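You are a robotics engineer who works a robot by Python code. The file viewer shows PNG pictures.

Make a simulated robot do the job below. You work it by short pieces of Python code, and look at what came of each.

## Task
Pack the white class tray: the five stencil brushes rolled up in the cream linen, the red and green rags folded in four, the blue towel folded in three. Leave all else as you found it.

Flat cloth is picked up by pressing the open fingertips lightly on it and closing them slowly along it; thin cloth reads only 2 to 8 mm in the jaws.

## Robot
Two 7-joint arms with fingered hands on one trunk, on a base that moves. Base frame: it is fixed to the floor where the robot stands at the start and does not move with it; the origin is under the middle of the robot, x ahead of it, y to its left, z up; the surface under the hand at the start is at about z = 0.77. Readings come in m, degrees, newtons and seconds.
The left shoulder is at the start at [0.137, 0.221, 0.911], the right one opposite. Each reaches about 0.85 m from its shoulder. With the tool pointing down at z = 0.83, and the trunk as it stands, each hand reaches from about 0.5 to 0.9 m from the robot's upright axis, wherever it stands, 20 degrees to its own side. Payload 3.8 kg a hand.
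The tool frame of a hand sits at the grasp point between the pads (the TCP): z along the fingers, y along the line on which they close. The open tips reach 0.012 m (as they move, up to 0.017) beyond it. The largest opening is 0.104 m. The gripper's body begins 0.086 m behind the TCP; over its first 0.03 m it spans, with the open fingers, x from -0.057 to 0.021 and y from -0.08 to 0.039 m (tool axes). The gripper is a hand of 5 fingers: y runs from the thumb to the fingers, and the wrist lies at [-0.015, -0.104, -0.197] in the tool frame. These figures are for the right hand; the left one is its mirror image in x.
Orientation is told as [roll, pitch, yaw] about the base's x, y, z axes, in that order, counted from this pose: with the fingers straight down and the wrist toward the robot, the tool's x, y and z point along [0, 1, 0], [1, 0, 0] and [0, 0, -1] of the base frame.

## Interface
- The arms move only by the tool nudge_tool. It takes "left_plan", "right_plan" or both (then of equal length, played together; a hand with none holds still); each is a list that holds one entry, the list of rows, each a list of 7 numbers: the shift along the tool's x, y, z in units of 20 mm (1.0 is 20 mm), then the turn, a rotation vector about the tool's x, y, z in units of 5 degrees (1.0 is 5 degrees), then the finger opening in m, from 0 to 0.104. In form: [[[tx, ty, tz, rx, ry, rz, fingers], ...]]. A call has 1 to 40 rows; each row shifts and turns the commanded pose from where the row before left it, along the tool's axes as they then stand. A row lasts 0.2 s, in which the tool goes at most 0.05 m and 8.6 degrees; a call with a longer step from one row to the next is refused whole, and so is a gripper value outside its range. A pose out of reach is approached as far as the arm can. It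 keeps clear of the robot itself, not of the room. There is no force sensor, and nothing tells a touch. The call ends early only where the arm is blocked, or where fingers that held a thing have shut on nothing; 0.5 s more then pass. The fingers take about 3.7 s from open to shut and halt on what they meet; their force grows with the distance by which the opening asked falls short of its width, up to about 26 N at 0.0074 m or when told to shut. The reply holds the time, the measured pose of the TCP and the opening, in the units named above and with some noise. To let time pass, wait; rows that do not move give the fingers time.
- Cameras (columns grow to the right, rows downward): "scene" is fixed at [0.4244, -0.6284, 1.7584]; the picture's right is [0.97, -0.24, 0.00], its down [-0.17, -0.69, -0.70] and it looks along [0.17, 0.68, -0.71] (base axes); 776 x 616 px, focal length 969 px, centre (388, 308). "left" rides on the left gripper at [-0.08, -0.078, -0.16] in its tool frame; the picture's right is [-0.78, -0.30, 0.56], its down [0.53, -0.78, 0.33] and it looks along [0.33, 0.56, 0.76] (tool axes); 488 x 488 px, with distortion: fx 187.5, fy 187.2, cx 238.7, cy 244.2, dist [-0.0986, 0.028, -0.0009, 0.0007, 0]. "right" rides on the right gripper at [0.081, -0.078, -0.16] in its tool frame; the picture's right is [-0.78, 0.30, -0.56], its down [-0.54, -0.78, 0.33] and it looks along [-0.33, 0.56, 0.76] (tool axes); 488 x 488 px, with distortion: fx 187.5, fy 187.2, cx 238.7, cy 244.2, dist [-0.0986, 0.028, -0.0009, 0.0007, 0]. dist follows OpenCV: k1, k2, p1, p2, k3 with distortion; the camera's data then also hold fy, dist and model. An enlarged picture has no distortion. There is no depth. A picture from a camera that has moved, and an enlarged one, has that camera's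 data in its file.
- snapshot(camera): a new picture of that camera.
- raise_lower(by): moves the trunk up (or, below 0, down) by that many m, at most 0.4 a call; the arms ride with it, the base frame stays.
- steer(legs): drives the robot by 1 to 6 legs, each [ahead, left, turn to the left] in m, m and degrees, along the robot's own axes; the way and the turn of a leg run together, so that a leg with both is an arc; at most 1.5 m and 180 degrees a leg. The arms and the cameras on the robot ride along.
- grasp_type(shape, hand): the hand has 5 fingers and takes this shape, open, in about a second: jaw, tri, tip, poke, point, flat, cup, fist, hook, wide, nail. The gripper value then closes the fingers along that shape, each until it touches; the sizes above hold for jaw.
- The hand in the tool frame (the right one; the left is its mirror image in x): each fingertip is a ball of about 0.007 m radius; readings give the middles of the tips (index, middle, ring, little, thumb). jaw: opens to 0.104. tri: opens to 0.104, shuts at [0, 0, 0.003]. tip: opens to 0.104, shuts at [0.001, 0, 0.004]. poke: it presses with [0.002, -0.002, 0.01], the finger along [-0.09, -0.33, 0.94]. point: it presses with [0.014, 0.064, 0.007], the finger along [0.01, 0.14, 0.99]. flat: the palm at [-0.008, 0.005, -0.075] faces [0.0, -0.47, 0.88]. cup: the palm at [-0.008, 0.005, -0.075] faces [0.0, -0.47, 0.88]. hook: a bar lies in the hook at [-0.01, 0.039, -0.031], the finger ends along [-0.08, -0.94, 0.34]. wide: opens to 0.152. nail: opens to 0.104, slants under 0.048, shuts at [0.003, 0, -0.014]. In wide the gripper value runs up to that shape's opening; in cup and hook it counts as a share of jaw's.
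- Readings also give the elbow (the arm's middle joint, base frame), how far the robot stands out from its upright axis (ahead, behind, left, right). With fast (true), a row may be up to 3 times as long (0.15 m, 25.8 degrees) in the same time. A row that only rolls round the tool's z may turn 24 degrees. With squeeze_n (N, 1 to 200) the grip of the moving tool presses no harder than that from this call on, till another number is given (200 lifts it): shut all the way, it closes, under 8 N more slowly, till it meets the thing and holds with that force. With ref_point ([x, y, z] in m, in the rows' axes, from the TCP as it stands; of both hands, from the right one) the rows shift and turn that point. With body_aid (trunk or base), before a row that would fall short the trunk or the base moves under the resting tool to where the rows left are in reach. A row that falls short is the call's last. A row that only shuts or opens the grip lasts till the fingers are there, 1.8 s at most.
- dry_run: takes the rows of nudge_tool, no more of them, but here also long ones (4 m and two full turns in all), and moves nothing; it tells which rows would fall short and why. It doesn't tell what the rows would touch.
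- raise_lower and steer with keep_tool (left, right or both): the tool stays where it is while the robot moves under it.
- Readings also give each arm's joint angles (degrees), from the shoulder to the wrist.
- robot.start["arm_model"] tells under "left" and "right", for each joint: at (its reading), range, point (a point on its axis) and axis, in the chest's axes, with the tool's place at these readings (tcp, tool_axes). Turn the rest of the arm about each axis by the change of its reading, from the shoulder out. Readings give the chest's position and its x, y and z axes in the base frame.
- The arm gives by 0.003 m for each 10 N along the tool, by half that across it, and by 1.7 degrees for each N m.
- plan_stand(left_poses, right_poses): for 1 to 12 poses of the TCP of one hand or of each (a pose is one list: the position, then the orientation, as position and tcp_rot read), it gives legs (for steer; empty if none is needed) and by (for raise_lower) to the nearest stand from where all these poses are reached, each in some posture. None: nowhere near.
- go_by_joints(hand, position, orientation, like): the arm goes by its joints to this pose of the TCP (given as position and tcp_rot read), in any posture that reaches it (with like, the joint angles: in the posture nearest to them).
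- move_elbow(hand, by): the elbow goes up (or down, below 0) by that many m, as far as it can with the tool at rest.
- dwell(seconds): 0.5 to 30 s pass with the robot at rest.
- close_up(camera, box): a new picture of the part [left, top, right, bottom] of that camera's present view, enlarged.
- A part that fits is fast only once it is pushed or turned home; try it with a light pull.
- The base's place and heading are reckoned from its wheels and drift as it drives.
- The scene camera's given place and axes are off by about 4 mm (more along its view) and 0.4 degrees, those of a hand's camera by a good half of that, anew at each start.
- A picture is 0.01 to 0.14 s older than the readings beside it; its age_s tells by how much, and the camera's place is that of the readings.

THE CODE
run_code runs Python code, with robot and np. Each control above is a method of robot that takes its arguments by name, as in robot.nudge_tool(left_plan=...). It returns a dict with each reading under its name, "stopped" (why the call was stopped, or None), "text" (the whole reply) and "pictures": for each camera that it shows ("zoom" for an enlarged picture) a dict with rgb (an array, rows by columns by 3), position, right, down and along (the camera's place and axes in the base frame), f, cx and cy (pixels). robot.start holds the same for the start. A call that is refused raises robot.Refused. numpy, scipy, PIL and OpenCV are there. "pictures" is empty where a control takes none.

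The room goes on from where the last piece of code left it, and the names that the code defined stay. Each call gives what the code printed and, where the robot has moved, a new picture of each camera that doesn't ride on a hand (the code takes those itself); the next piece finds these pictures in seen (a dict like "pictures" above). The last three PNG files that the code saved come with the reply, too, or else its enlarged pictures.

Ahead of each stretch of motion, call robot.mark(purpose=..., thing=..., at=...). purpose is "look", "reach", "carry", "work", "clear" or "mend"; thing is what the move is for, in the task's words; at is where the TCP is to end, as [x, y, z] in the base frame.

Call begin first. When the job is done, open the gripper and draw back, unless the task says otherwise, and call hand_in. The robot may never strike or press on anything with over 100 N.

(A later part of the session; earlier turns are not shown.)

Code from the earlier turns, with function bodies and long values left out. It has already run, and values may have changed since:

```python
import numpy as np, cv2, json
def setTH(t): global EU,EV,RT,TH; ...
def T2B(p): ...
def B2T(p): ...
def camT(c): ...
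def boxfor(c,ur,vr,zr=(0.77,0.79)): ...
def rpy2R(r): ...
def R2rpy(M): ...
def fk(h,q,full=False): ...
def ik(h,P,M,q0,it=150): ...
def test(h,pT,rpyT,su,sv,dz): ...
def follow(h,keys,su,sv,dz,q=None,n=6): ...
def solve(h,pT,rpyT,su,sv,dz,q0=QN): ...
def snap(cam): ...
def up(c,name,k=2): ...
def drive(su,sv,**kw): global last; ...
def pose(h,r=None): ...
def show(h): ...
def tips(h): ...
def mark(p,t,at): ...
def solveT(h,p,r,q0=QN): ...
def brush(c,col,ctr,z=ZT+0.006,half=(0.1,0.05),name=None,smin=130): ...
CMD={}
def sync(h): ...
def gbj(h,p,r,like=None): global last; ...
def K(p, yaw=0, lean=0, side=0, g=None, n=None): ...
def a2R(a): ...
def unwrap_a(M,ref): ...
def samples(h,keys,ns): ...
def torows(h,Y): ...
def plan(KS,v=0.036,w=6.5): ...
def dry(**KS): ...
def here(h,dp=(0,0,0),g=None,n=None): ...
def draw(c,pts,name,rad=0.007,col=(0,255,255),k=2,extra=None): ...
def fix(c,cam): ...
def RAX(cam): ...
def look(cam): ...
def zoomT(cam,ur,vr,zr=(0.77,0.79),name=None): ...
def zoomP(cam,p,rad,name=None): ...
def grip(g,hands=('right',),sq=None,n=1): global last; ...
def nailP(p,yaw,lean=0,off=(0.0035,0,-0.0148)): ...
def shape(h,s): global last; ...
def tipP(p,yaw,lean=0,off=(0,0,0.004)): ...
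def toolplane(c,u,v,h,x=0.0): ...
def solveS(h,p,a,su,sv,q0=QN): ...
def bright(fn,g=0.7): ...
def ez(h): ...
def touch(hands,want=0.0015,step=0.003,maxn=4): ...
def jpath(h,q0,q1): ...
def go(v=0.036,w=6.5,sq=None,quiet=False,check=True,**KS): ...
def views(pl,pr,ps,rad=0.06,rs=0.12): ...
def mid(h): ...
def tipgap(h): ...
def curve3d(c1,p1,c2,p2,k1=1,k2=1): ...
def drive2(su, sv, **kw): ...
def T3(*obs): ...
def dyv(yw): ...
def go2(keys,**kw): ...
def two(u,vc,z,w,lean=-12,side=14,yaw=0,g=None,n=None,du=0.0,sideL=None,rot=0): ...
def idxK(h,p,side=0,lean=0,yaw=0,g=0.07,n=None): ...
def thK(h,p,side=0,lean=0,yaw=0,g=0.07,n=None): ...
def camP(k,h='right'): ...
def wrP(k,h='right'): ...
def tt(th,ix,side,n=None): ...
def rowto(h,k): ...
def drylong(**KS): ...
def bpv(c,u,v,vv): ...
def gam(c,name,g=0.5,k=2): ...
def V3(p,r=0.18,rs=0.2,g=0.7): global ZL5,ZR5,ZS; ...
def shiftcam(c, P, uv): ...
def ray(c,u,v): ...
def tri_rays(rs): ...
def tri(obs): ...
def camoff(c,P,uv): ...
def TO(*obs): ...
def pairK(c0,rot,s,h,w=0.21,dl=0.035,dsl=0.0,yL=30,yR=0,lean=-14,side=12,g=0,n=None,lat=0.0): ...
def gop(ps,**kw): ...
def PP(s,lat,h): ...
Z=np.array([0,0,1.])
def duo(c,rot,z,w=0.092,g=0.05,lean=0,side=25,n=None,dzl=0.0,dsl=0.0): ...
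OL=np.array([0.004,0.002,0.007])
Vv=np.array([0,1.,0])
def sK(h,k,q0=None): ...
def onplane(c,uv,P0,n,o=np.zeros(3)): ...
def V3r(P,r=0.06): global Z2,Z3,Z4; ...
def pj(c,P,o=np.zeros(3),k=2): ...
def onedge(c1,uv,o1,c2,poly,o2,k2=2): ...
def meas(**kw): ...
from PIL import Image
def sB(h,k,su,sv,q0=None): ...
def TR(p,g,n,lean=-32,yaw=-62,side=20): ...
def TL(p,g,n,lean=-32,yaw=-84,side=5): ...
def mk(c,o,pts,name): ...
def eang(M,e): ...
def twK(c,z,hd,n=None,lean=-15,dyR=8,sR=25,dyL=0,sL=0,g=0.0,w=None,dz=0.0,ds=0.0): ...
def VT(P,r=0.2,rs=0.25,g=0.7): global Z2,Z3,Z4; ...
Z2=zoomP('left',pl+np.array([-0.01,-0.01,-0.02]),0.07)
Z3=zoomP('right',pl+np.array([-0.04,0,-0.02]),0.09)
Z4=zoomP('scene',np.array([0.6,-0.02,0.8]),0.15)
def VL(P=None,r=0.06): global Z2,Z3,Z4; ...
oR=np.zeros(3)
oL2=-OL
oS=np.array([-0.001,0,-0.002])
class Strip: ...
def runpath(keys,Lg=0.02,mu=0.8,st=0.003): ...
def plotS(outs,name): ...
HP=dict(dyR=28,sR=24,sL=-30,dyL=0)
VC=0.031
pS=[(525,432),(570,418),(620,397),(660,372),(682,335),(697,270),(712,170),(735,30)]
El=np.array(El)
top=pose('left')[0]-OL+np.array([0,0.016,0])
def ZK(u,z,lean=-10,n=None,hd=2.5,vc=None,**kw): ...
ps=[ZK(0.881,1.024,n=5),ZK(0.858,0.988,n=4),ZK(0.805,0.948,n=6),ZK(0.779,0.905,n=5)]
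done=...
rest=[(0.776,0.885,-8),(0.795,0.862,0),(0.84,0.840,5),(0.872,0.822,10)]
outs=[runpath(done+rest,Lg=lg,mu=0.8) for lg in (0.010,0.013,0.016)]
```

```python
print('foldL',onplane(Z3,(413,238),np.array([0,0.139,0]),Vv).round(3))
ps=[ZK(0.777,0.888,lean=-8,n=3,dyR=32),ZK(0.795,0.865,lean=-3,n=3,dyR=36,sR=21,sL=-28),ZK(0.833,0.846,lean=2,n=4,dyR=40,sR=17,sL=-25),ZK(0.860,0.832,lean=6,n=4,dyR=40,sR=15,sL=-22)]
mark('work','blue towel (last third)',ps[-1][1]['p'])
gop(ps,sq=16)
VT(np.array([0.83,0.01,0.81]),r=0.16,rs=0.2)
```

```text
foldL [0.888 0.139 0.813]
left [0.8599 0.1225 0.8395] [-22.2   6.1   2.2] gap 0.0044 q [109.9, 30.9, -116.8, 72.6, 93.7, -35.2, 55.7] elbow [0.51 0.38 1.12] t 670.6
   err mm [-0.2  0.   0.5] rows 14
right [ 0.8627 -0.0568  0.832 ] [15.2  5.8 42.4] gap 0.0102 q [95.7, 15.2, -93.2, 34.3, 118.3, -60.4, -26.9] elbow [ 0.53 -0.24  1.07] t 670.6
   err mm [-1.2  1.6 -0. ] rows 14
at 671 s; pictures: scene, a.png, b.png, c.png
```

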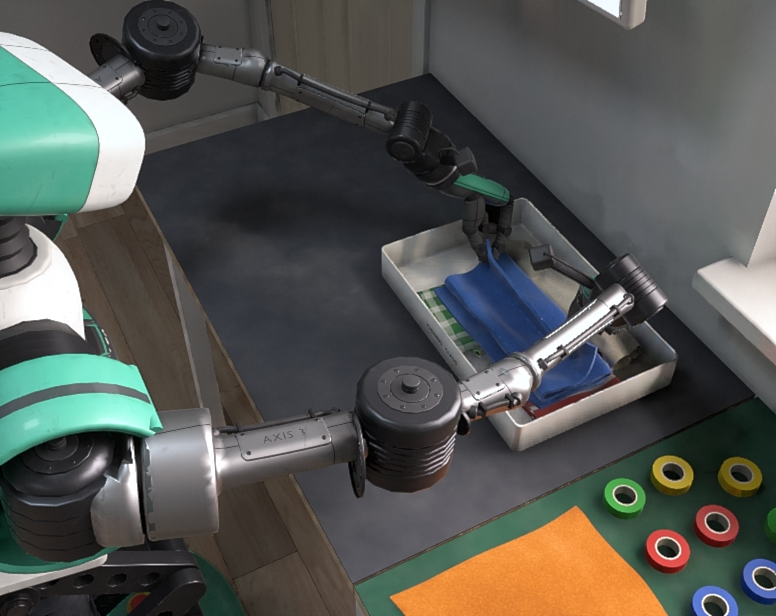

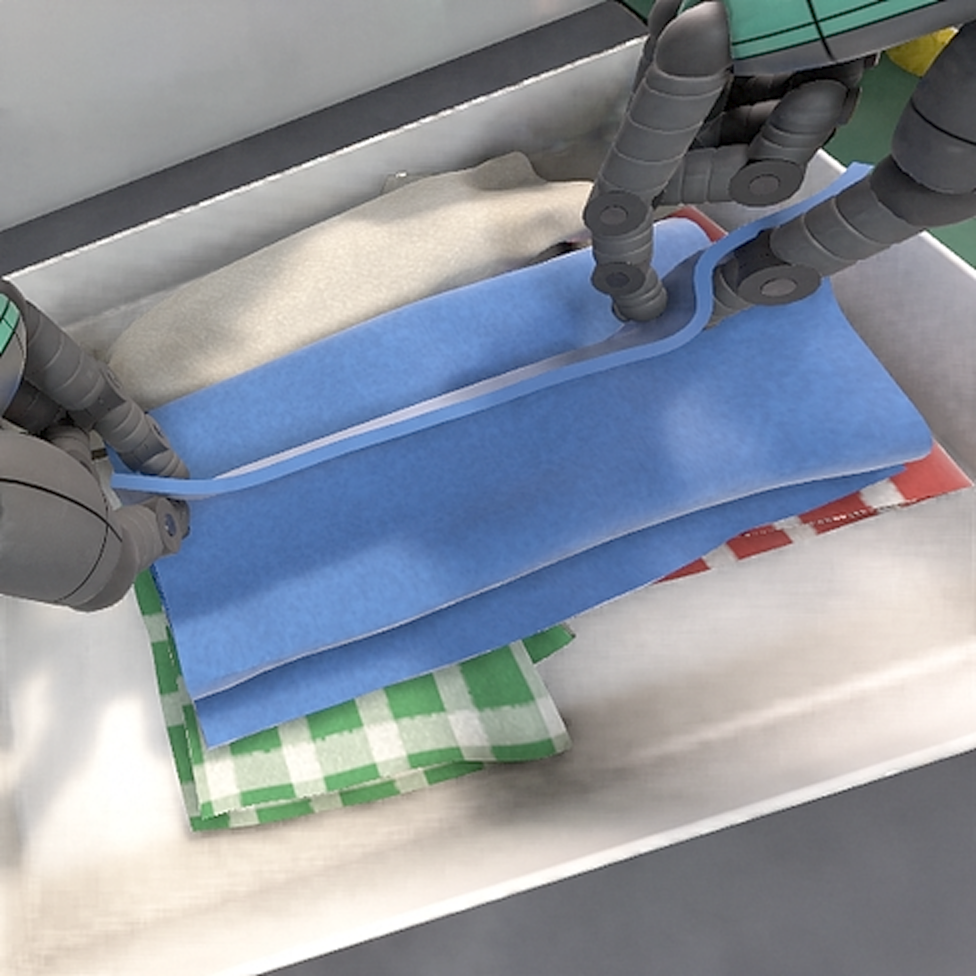

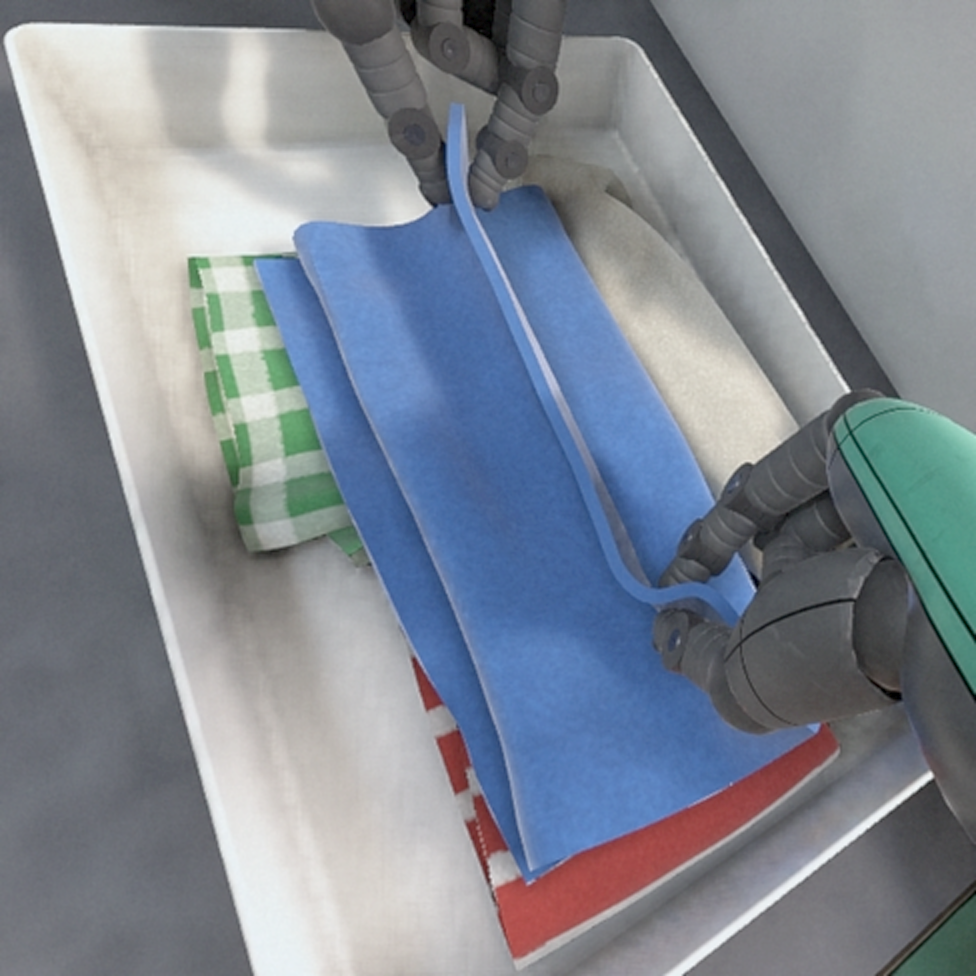

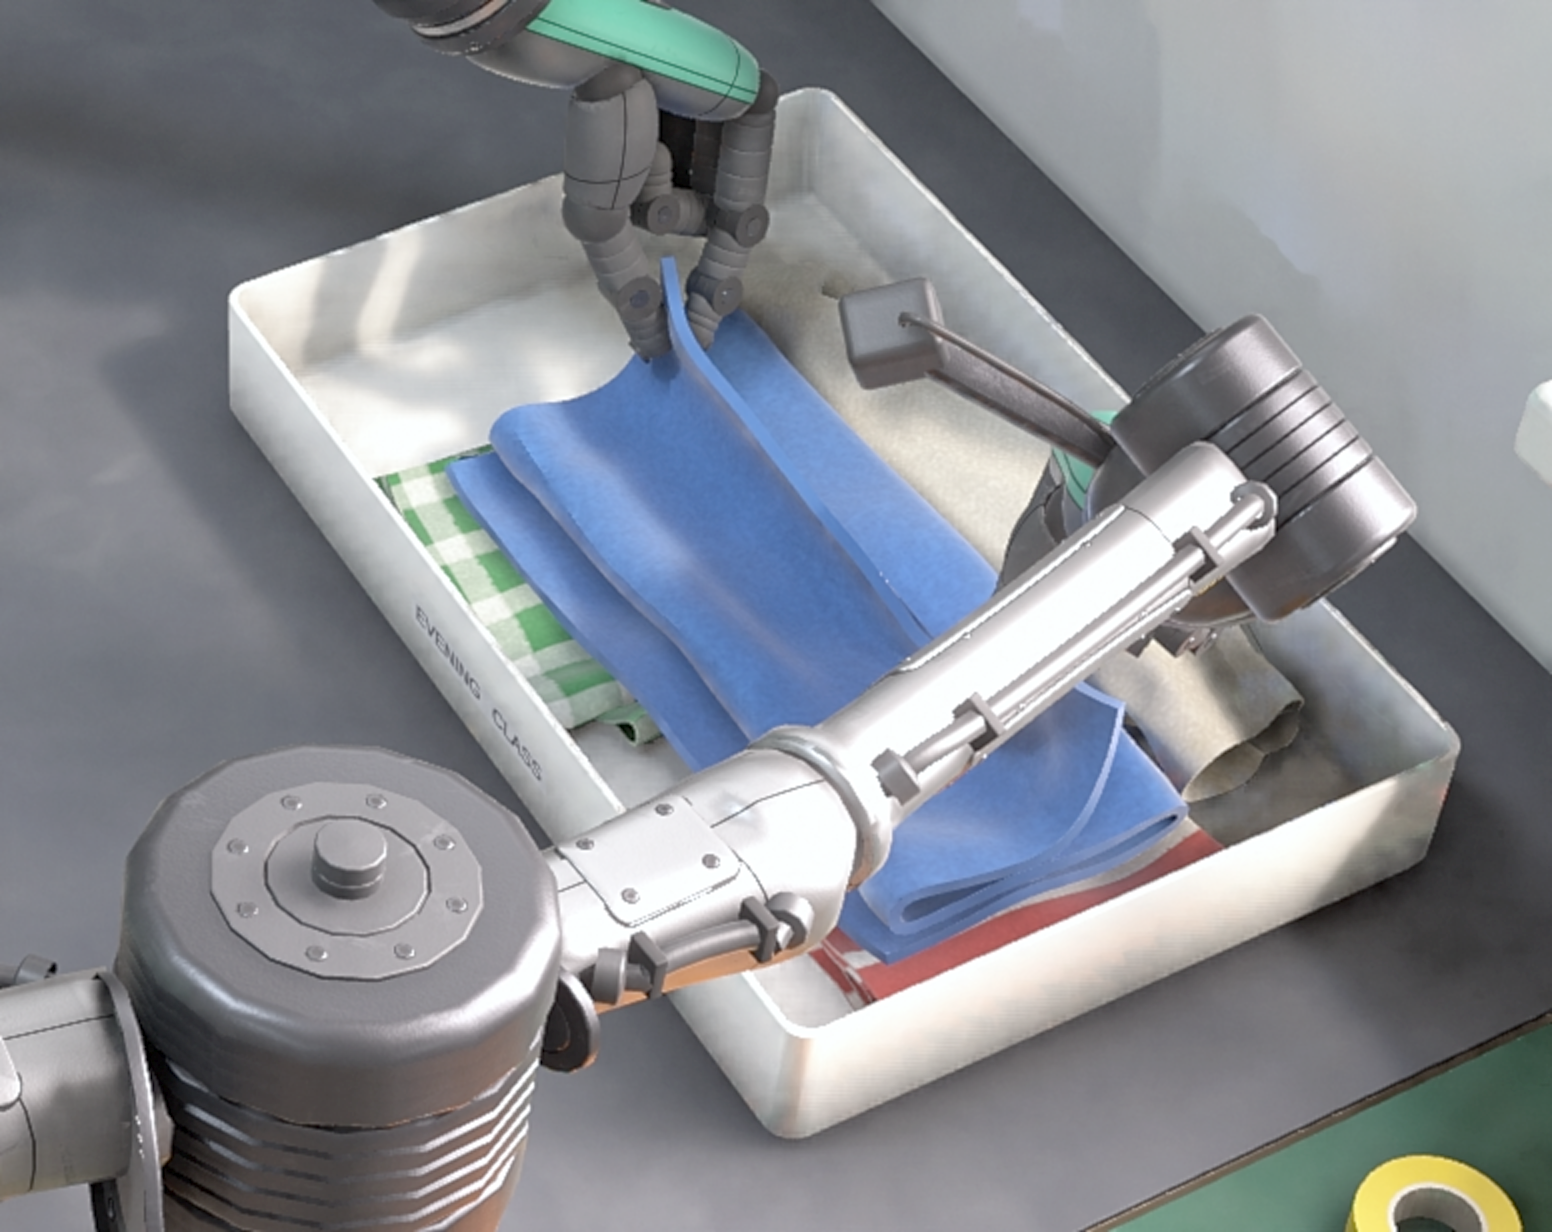

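```python
tl=tips('left')[4];tr=tips('right')[4];print(tl.round(4),tr.round(4))
def thp(h): P_,M_=CMD[h];return P_+M_@np.array([0,-0.0075,0.003])
a0=thp('left');b0=thp('right')
KL=[thK('left',a0+[0.004,0,0.001],side=-22,lean=1,yaw=2,g=0.016,n=3),thK('left',a0+[0.016,0,0.002],side=-22,lean=-6,yaw=2,g=0.032,n=3),thK('left',a0+[0.034,0,0.006],side=-22,lean=-11,yaw=2,g=0.04,n=3)]
KR=[thK('right',b0+[0.004,0,0.001],side=15,lean=1,yaw=37,g=0.016,n=3),thK('right',b0+[0.016,-0.002,0.002],side=15,lean=-6,yaw=28,g=0.032,n=3),thK('right',b0+[0.034,-0.005,0.006],side=15,lean=-11,yaw=20,g=0.04,n=3)]
mark('clear','blue towel',KR[-1]['p'])
go(left=KL,right=KR,sq=16)
VT(np.array([0.85,0.01,0.81]),r=0.15,rs=0.2)
```

```text
[0.8503 0.1241 0.8371] [ 0.8572 -0.0618  0.8318]
left [0.9124 0.1242 0.8519] [-21.8 -11.    1.7] gap 0.0391 q [110.0, 28.8, -121.1, 70.8, 67.8, -21.0, 75.2] elbow [0.51 0.37 1.12] t 672.9
   err mm [-0.4  1.2  0.9] rows 9
right [ 0.9152 -0.0586  0.844 ] [ 15.2 -10.9  20.2] gap 0.0405 q [98.3, 26.2, -102.2, 55.4, 108.1, -28.0, 3.6] elbow [ 0.51 -0.29  1.08] t 672.9
   err mm [-1.6  1.2  0. ] rows 9
at 673 s; pictures: scene, a.png, b.png, c.png
```

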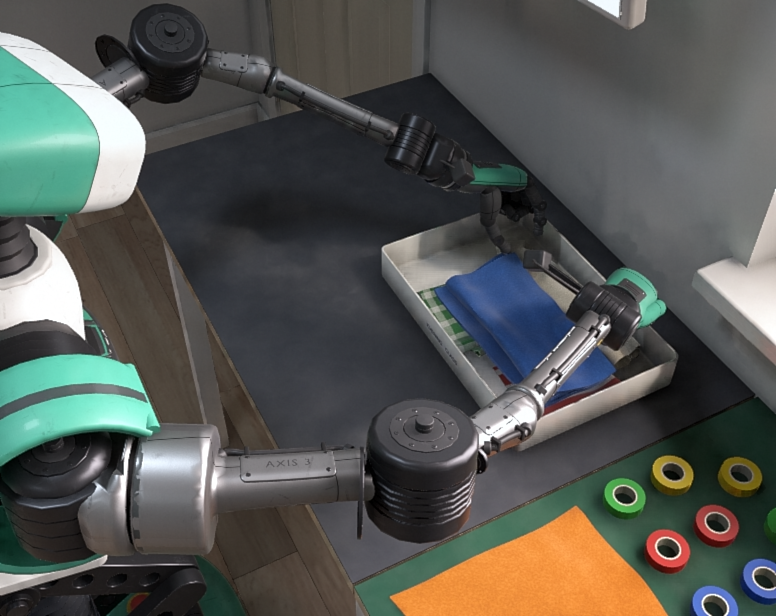

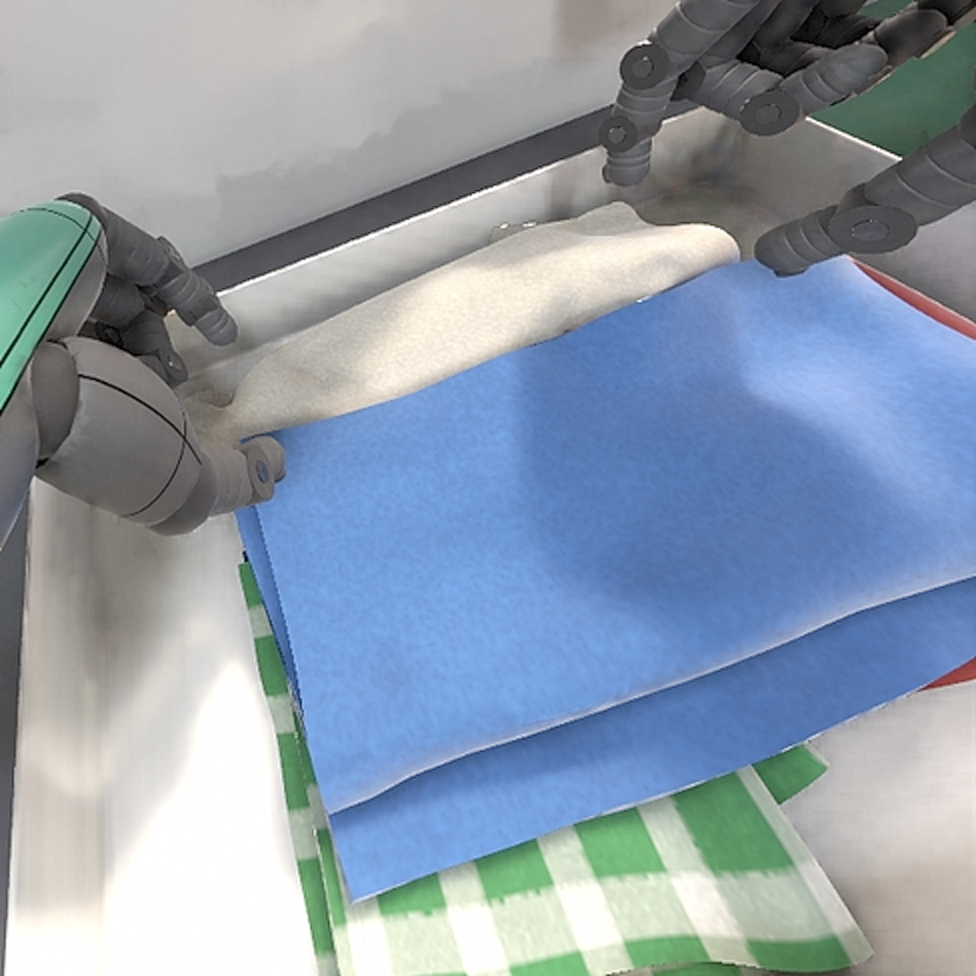

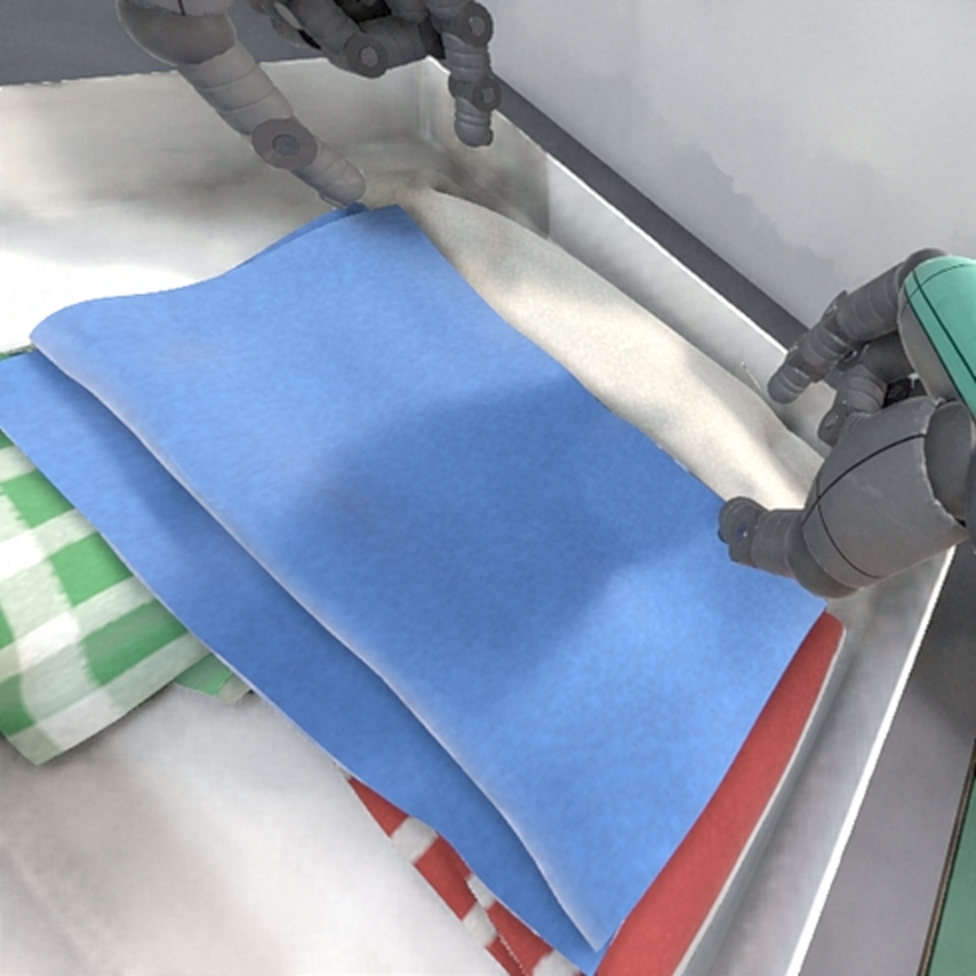

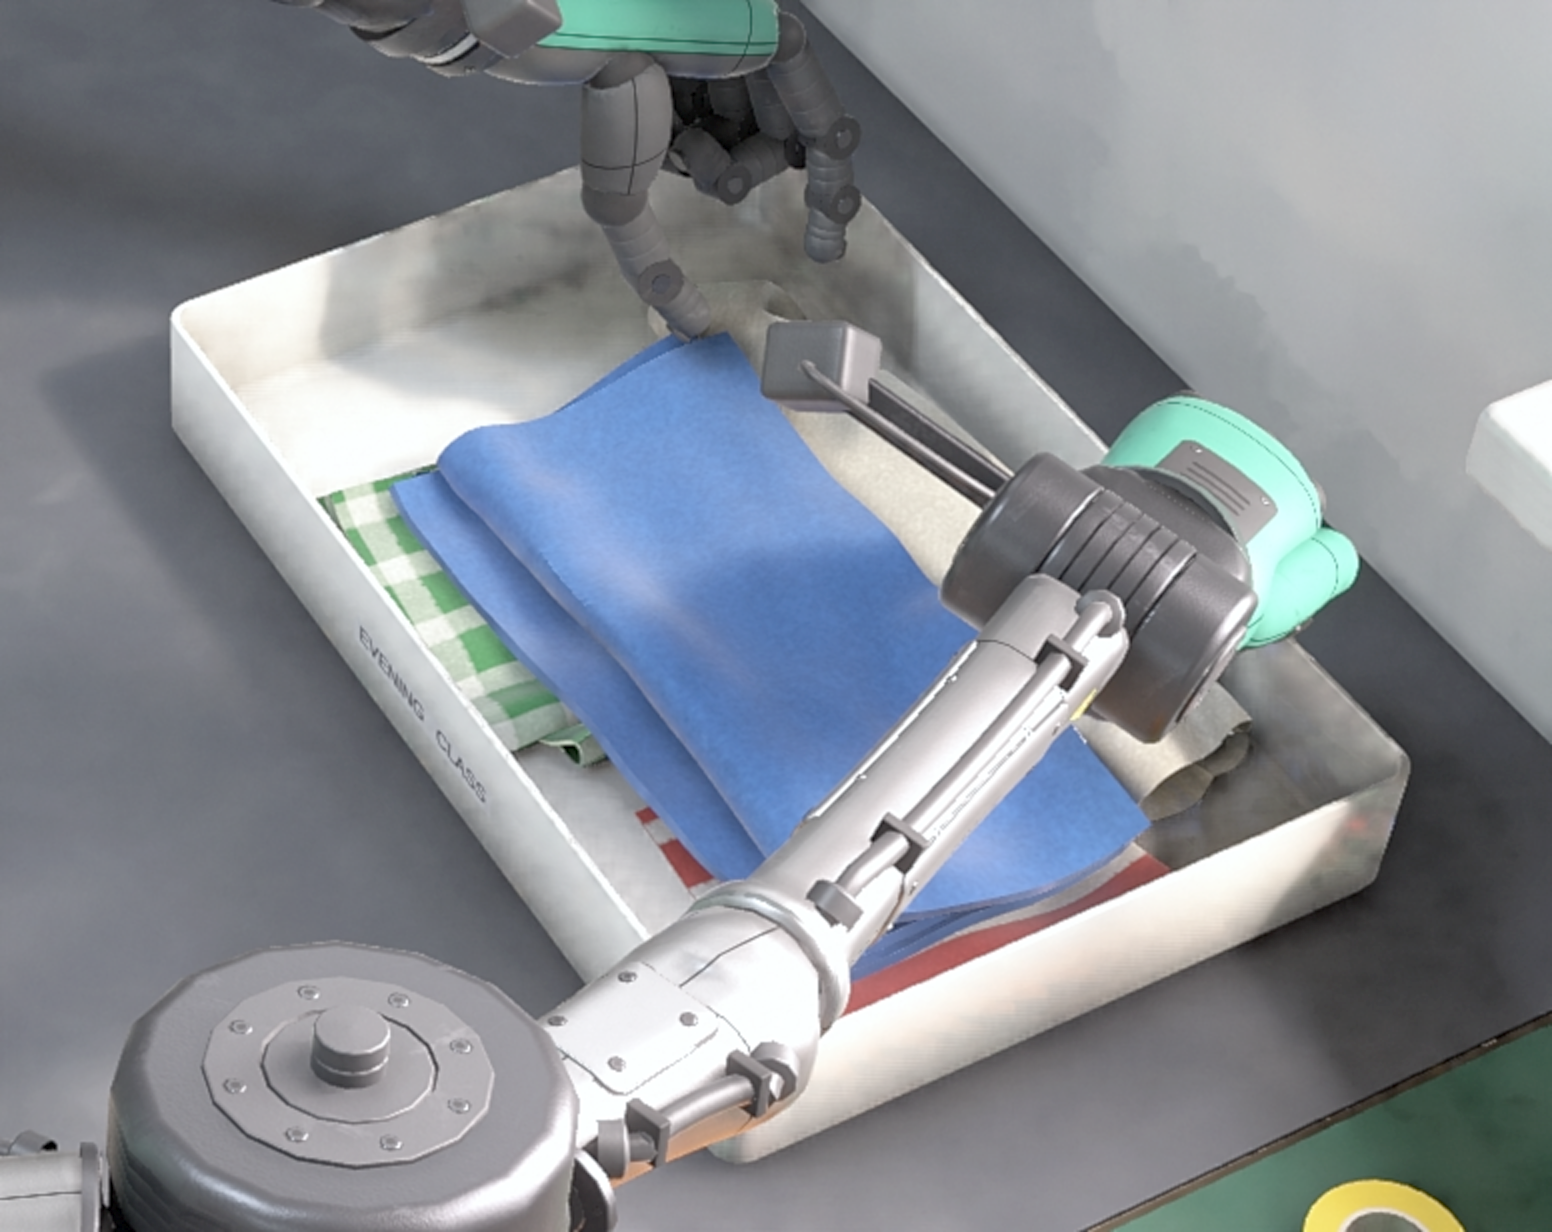

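```python
mark('clear','white class tray',[0.64,-0.02,0.96])
go(left=[K((0.895,0.135,0.905),side=-22,lean=-11,yaw=2,g=0.055,n=3),K((0.78,0.19,0.955),side=-19,lean=-10,yaw=-6,g=0.085,n=5),K((0.66,0.23,0.965),side=-15,lean=-8,yaw=-12,g=0.104,n=5)],
   right=[K((0.895,-0.055,0.90),side=15,lean=-11,yaw=18,g=0.055),K((0.77,-0.04,0.95),side=15,lean=-10,yaw=12,g=0.085),K((0.64,-0.02,0.96),side=15,lean=-8,yaw=8,g=0.104)],sq=200)
VT(np.array([0.855,0.03,0.80]),r=0.2,rs=0.21)
```

```text
left [0.6595 0.2306 0.9655] [-15.2  -8.2 -12. ] gap 0.0983 q [136.0, 84.2, -118.3, 131.1, 78.5, -47.9, 45.4] elbow [0.3  0.54 1.12] t 676.1
   err mm [-0.5  0.6  0.5] rows 13
right [ 0.6395 -0.0198  0.96  ] [15.2 -8.2  7.8] gap 0.0915 q [137.9, 51.6, -119.7, 134.8, 59.3, -51.3, 93.6] elbow [ 0.41 -0.4   1.21] t 676.1
   err mm [-0.5  0.2 -0. ] rows 13
at 680 s; pictures: scene, a.png, b.png, c.png
```

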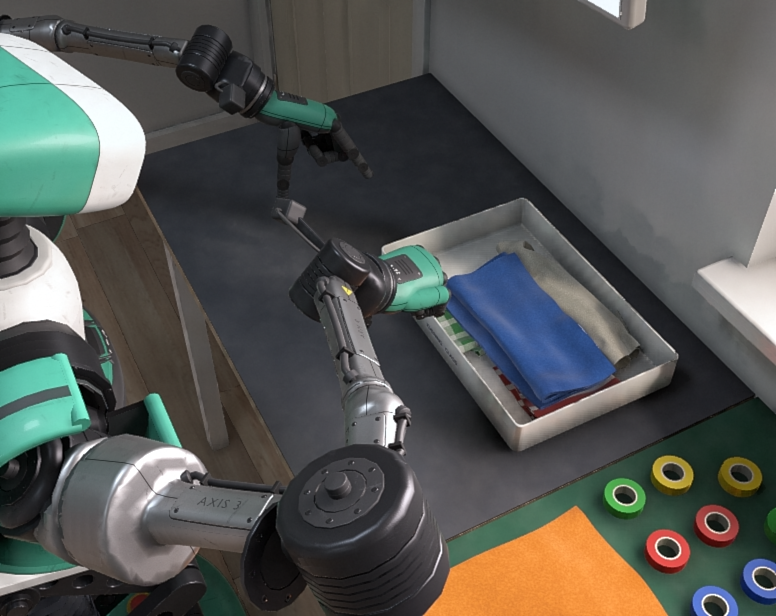

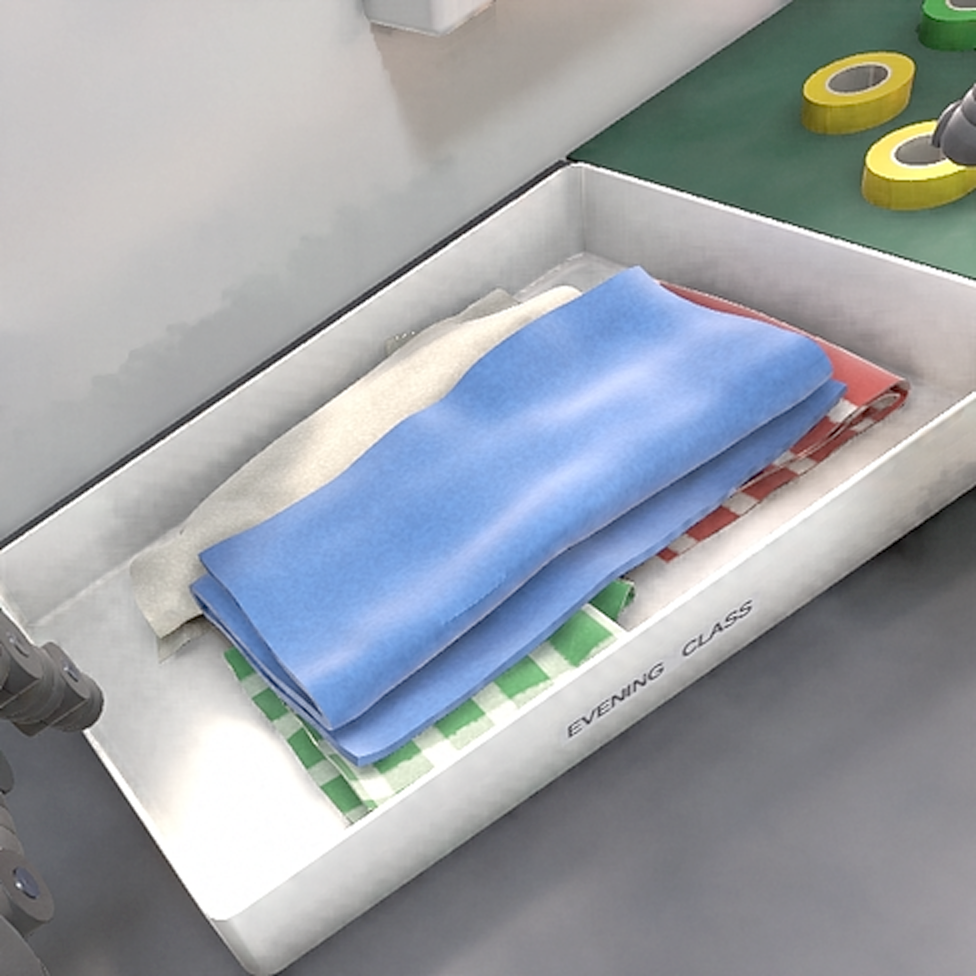

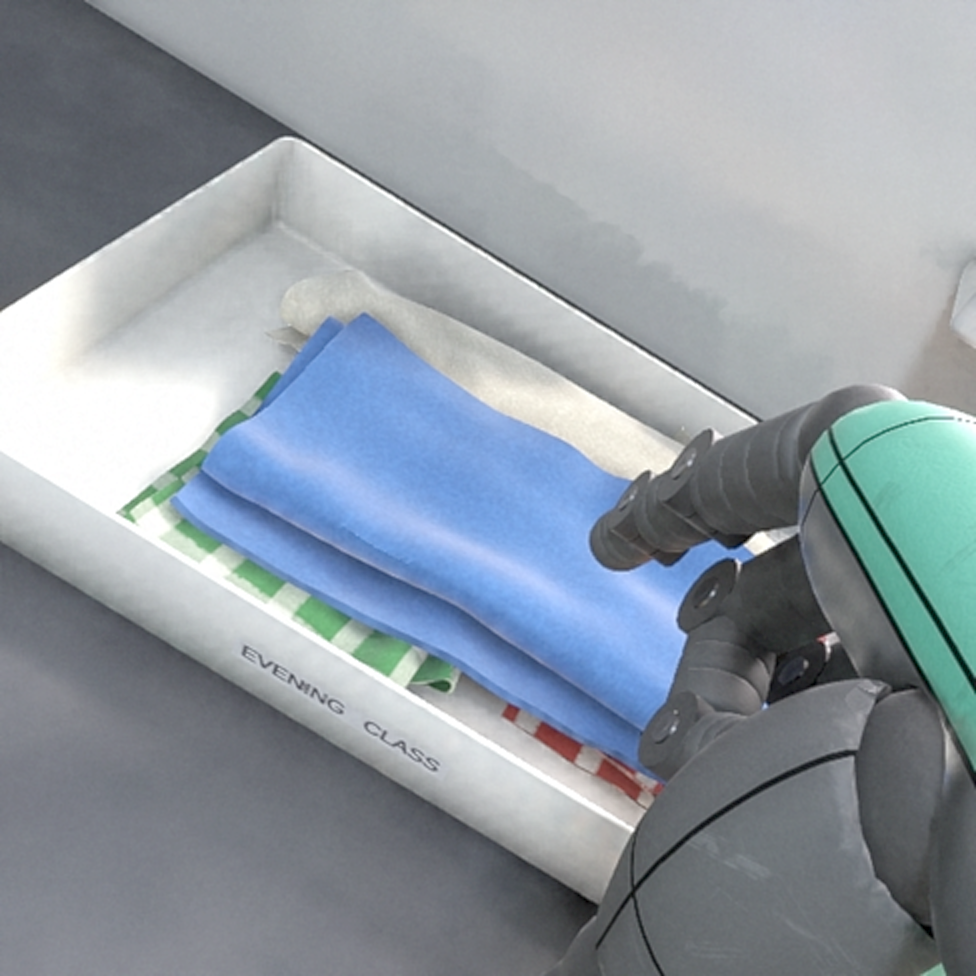

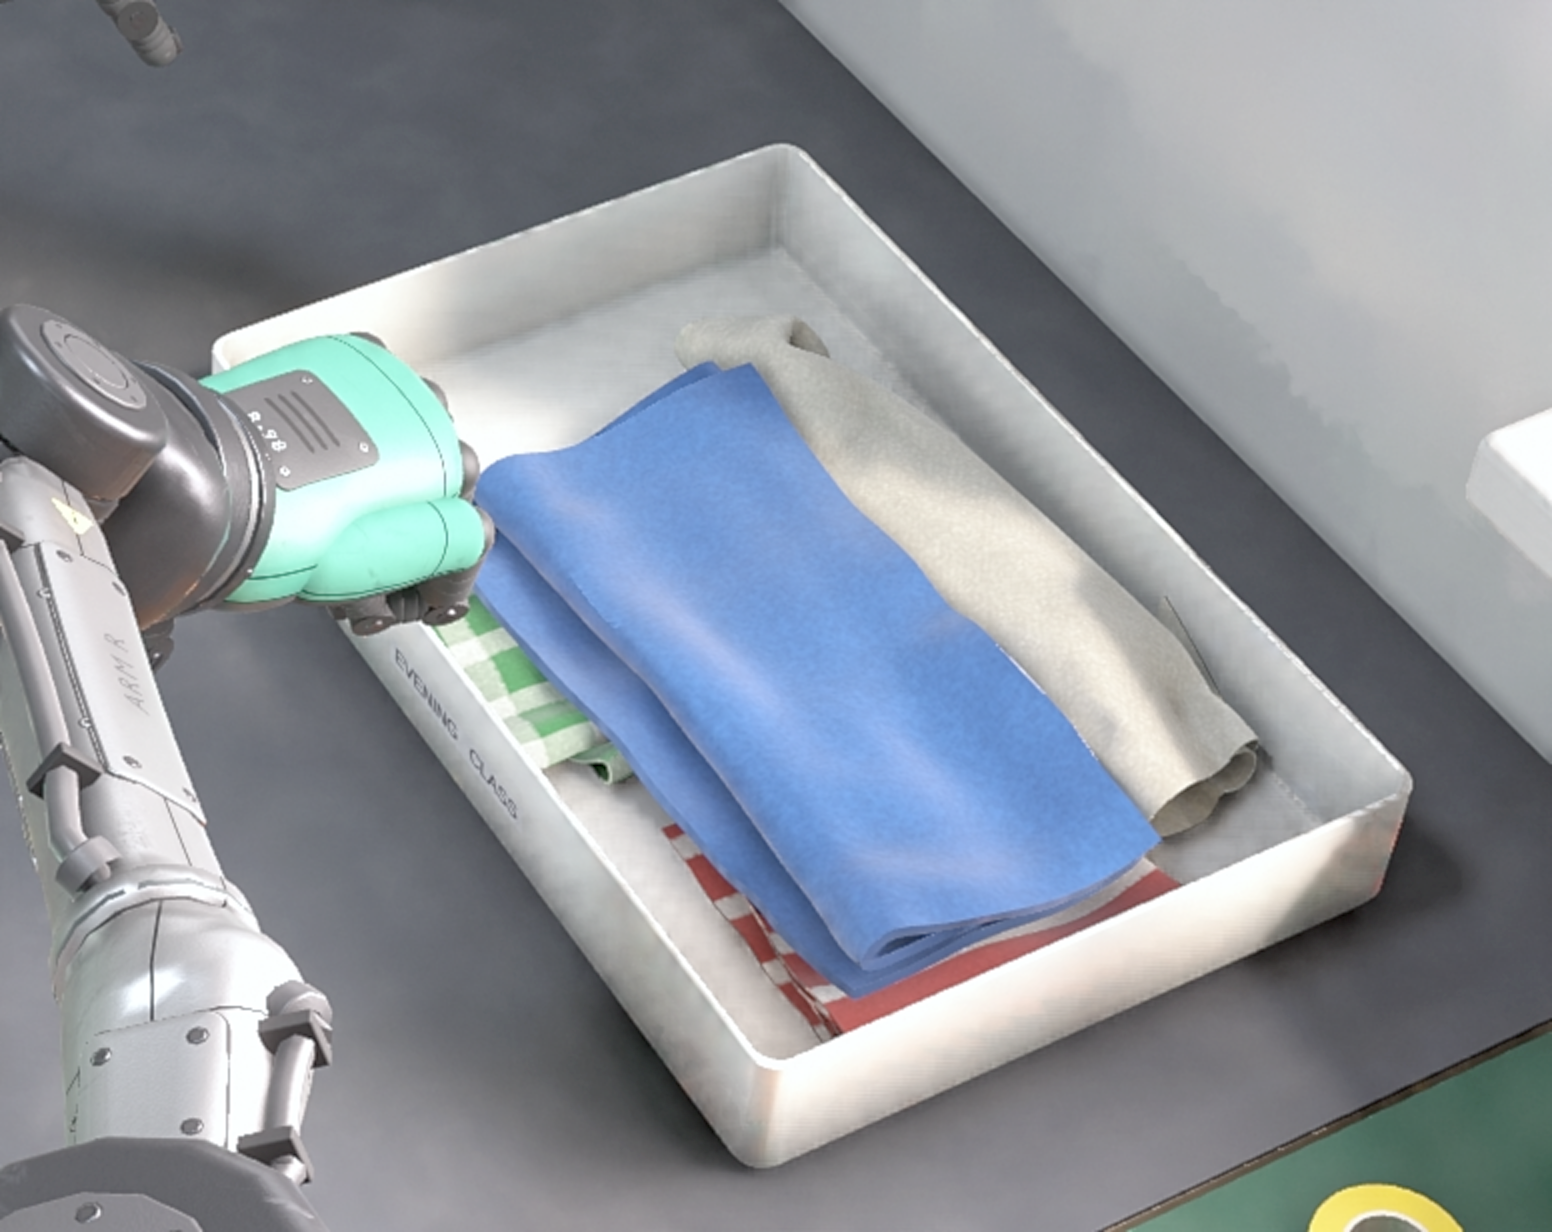

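```python
from PIL import Image
r = robot.snapshot(camera="scene")
Image.fromarray(r["pictures"]["scene"]["rgb"]).save("final_scene.png")
r2 = robot.snapshot(camera="left")
Image.fromarray(r2["pictures"]["left"]["rgb"]).resize((976,976)).save("final_left.png")
r3 = robot.snapshot(camera="right")
Image.fromarray(r3["pictures"]["right"]["rgb"]).resize((976,976)).save("final_right.png")
print(r["text"][:800])
```

```text
taken
at 683 s; pictures: final_scene.png, final_left.png, final_right.png
```

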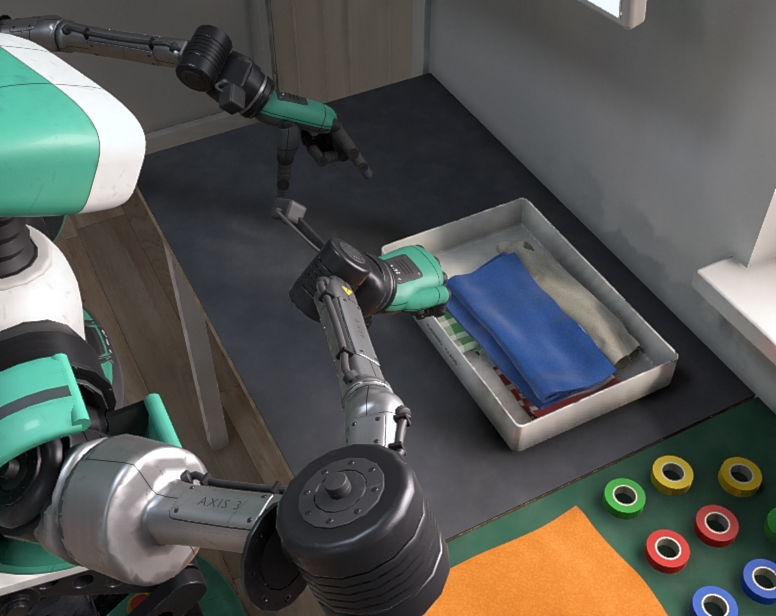

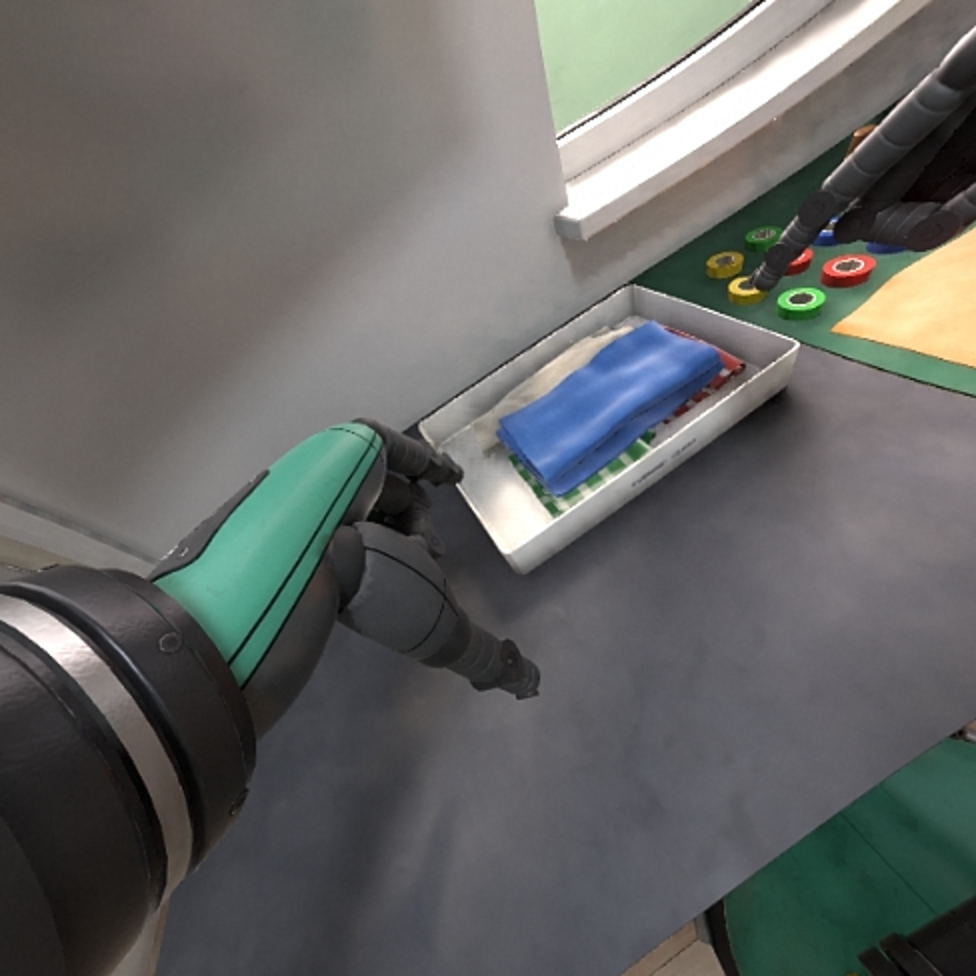

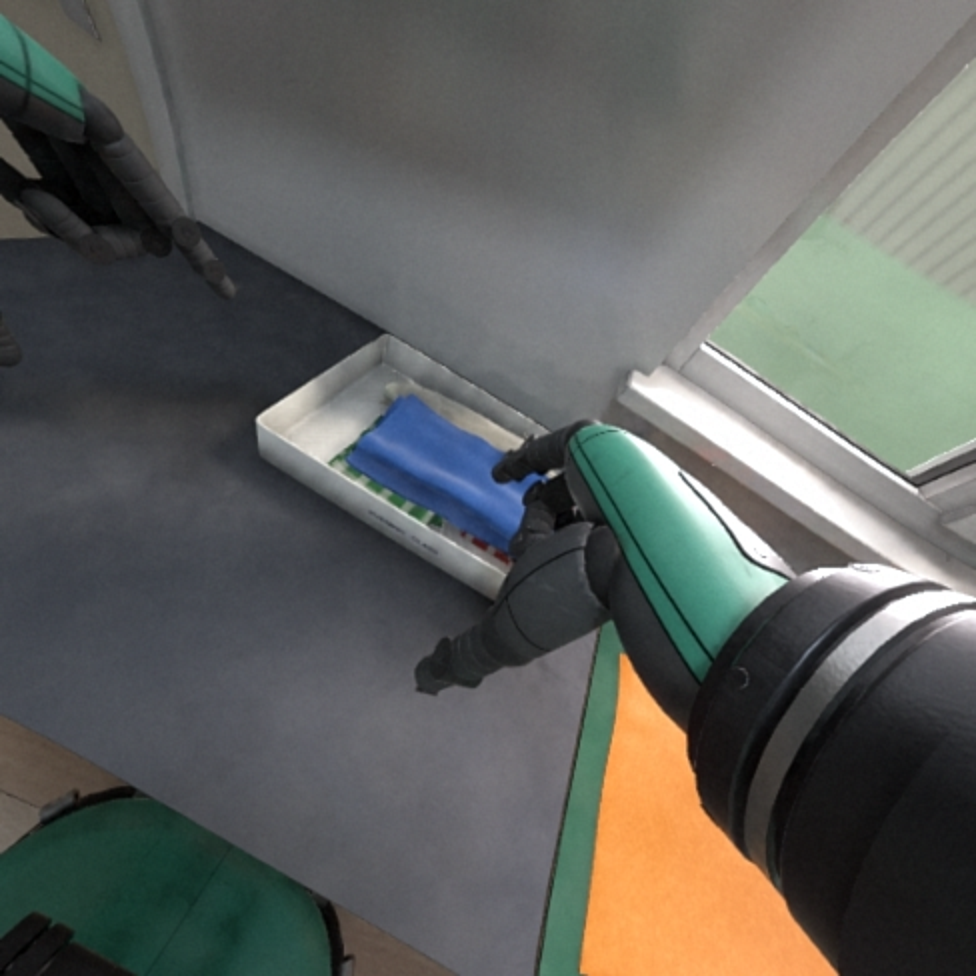

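Request:
hand_in()

```text
Handed in.
```

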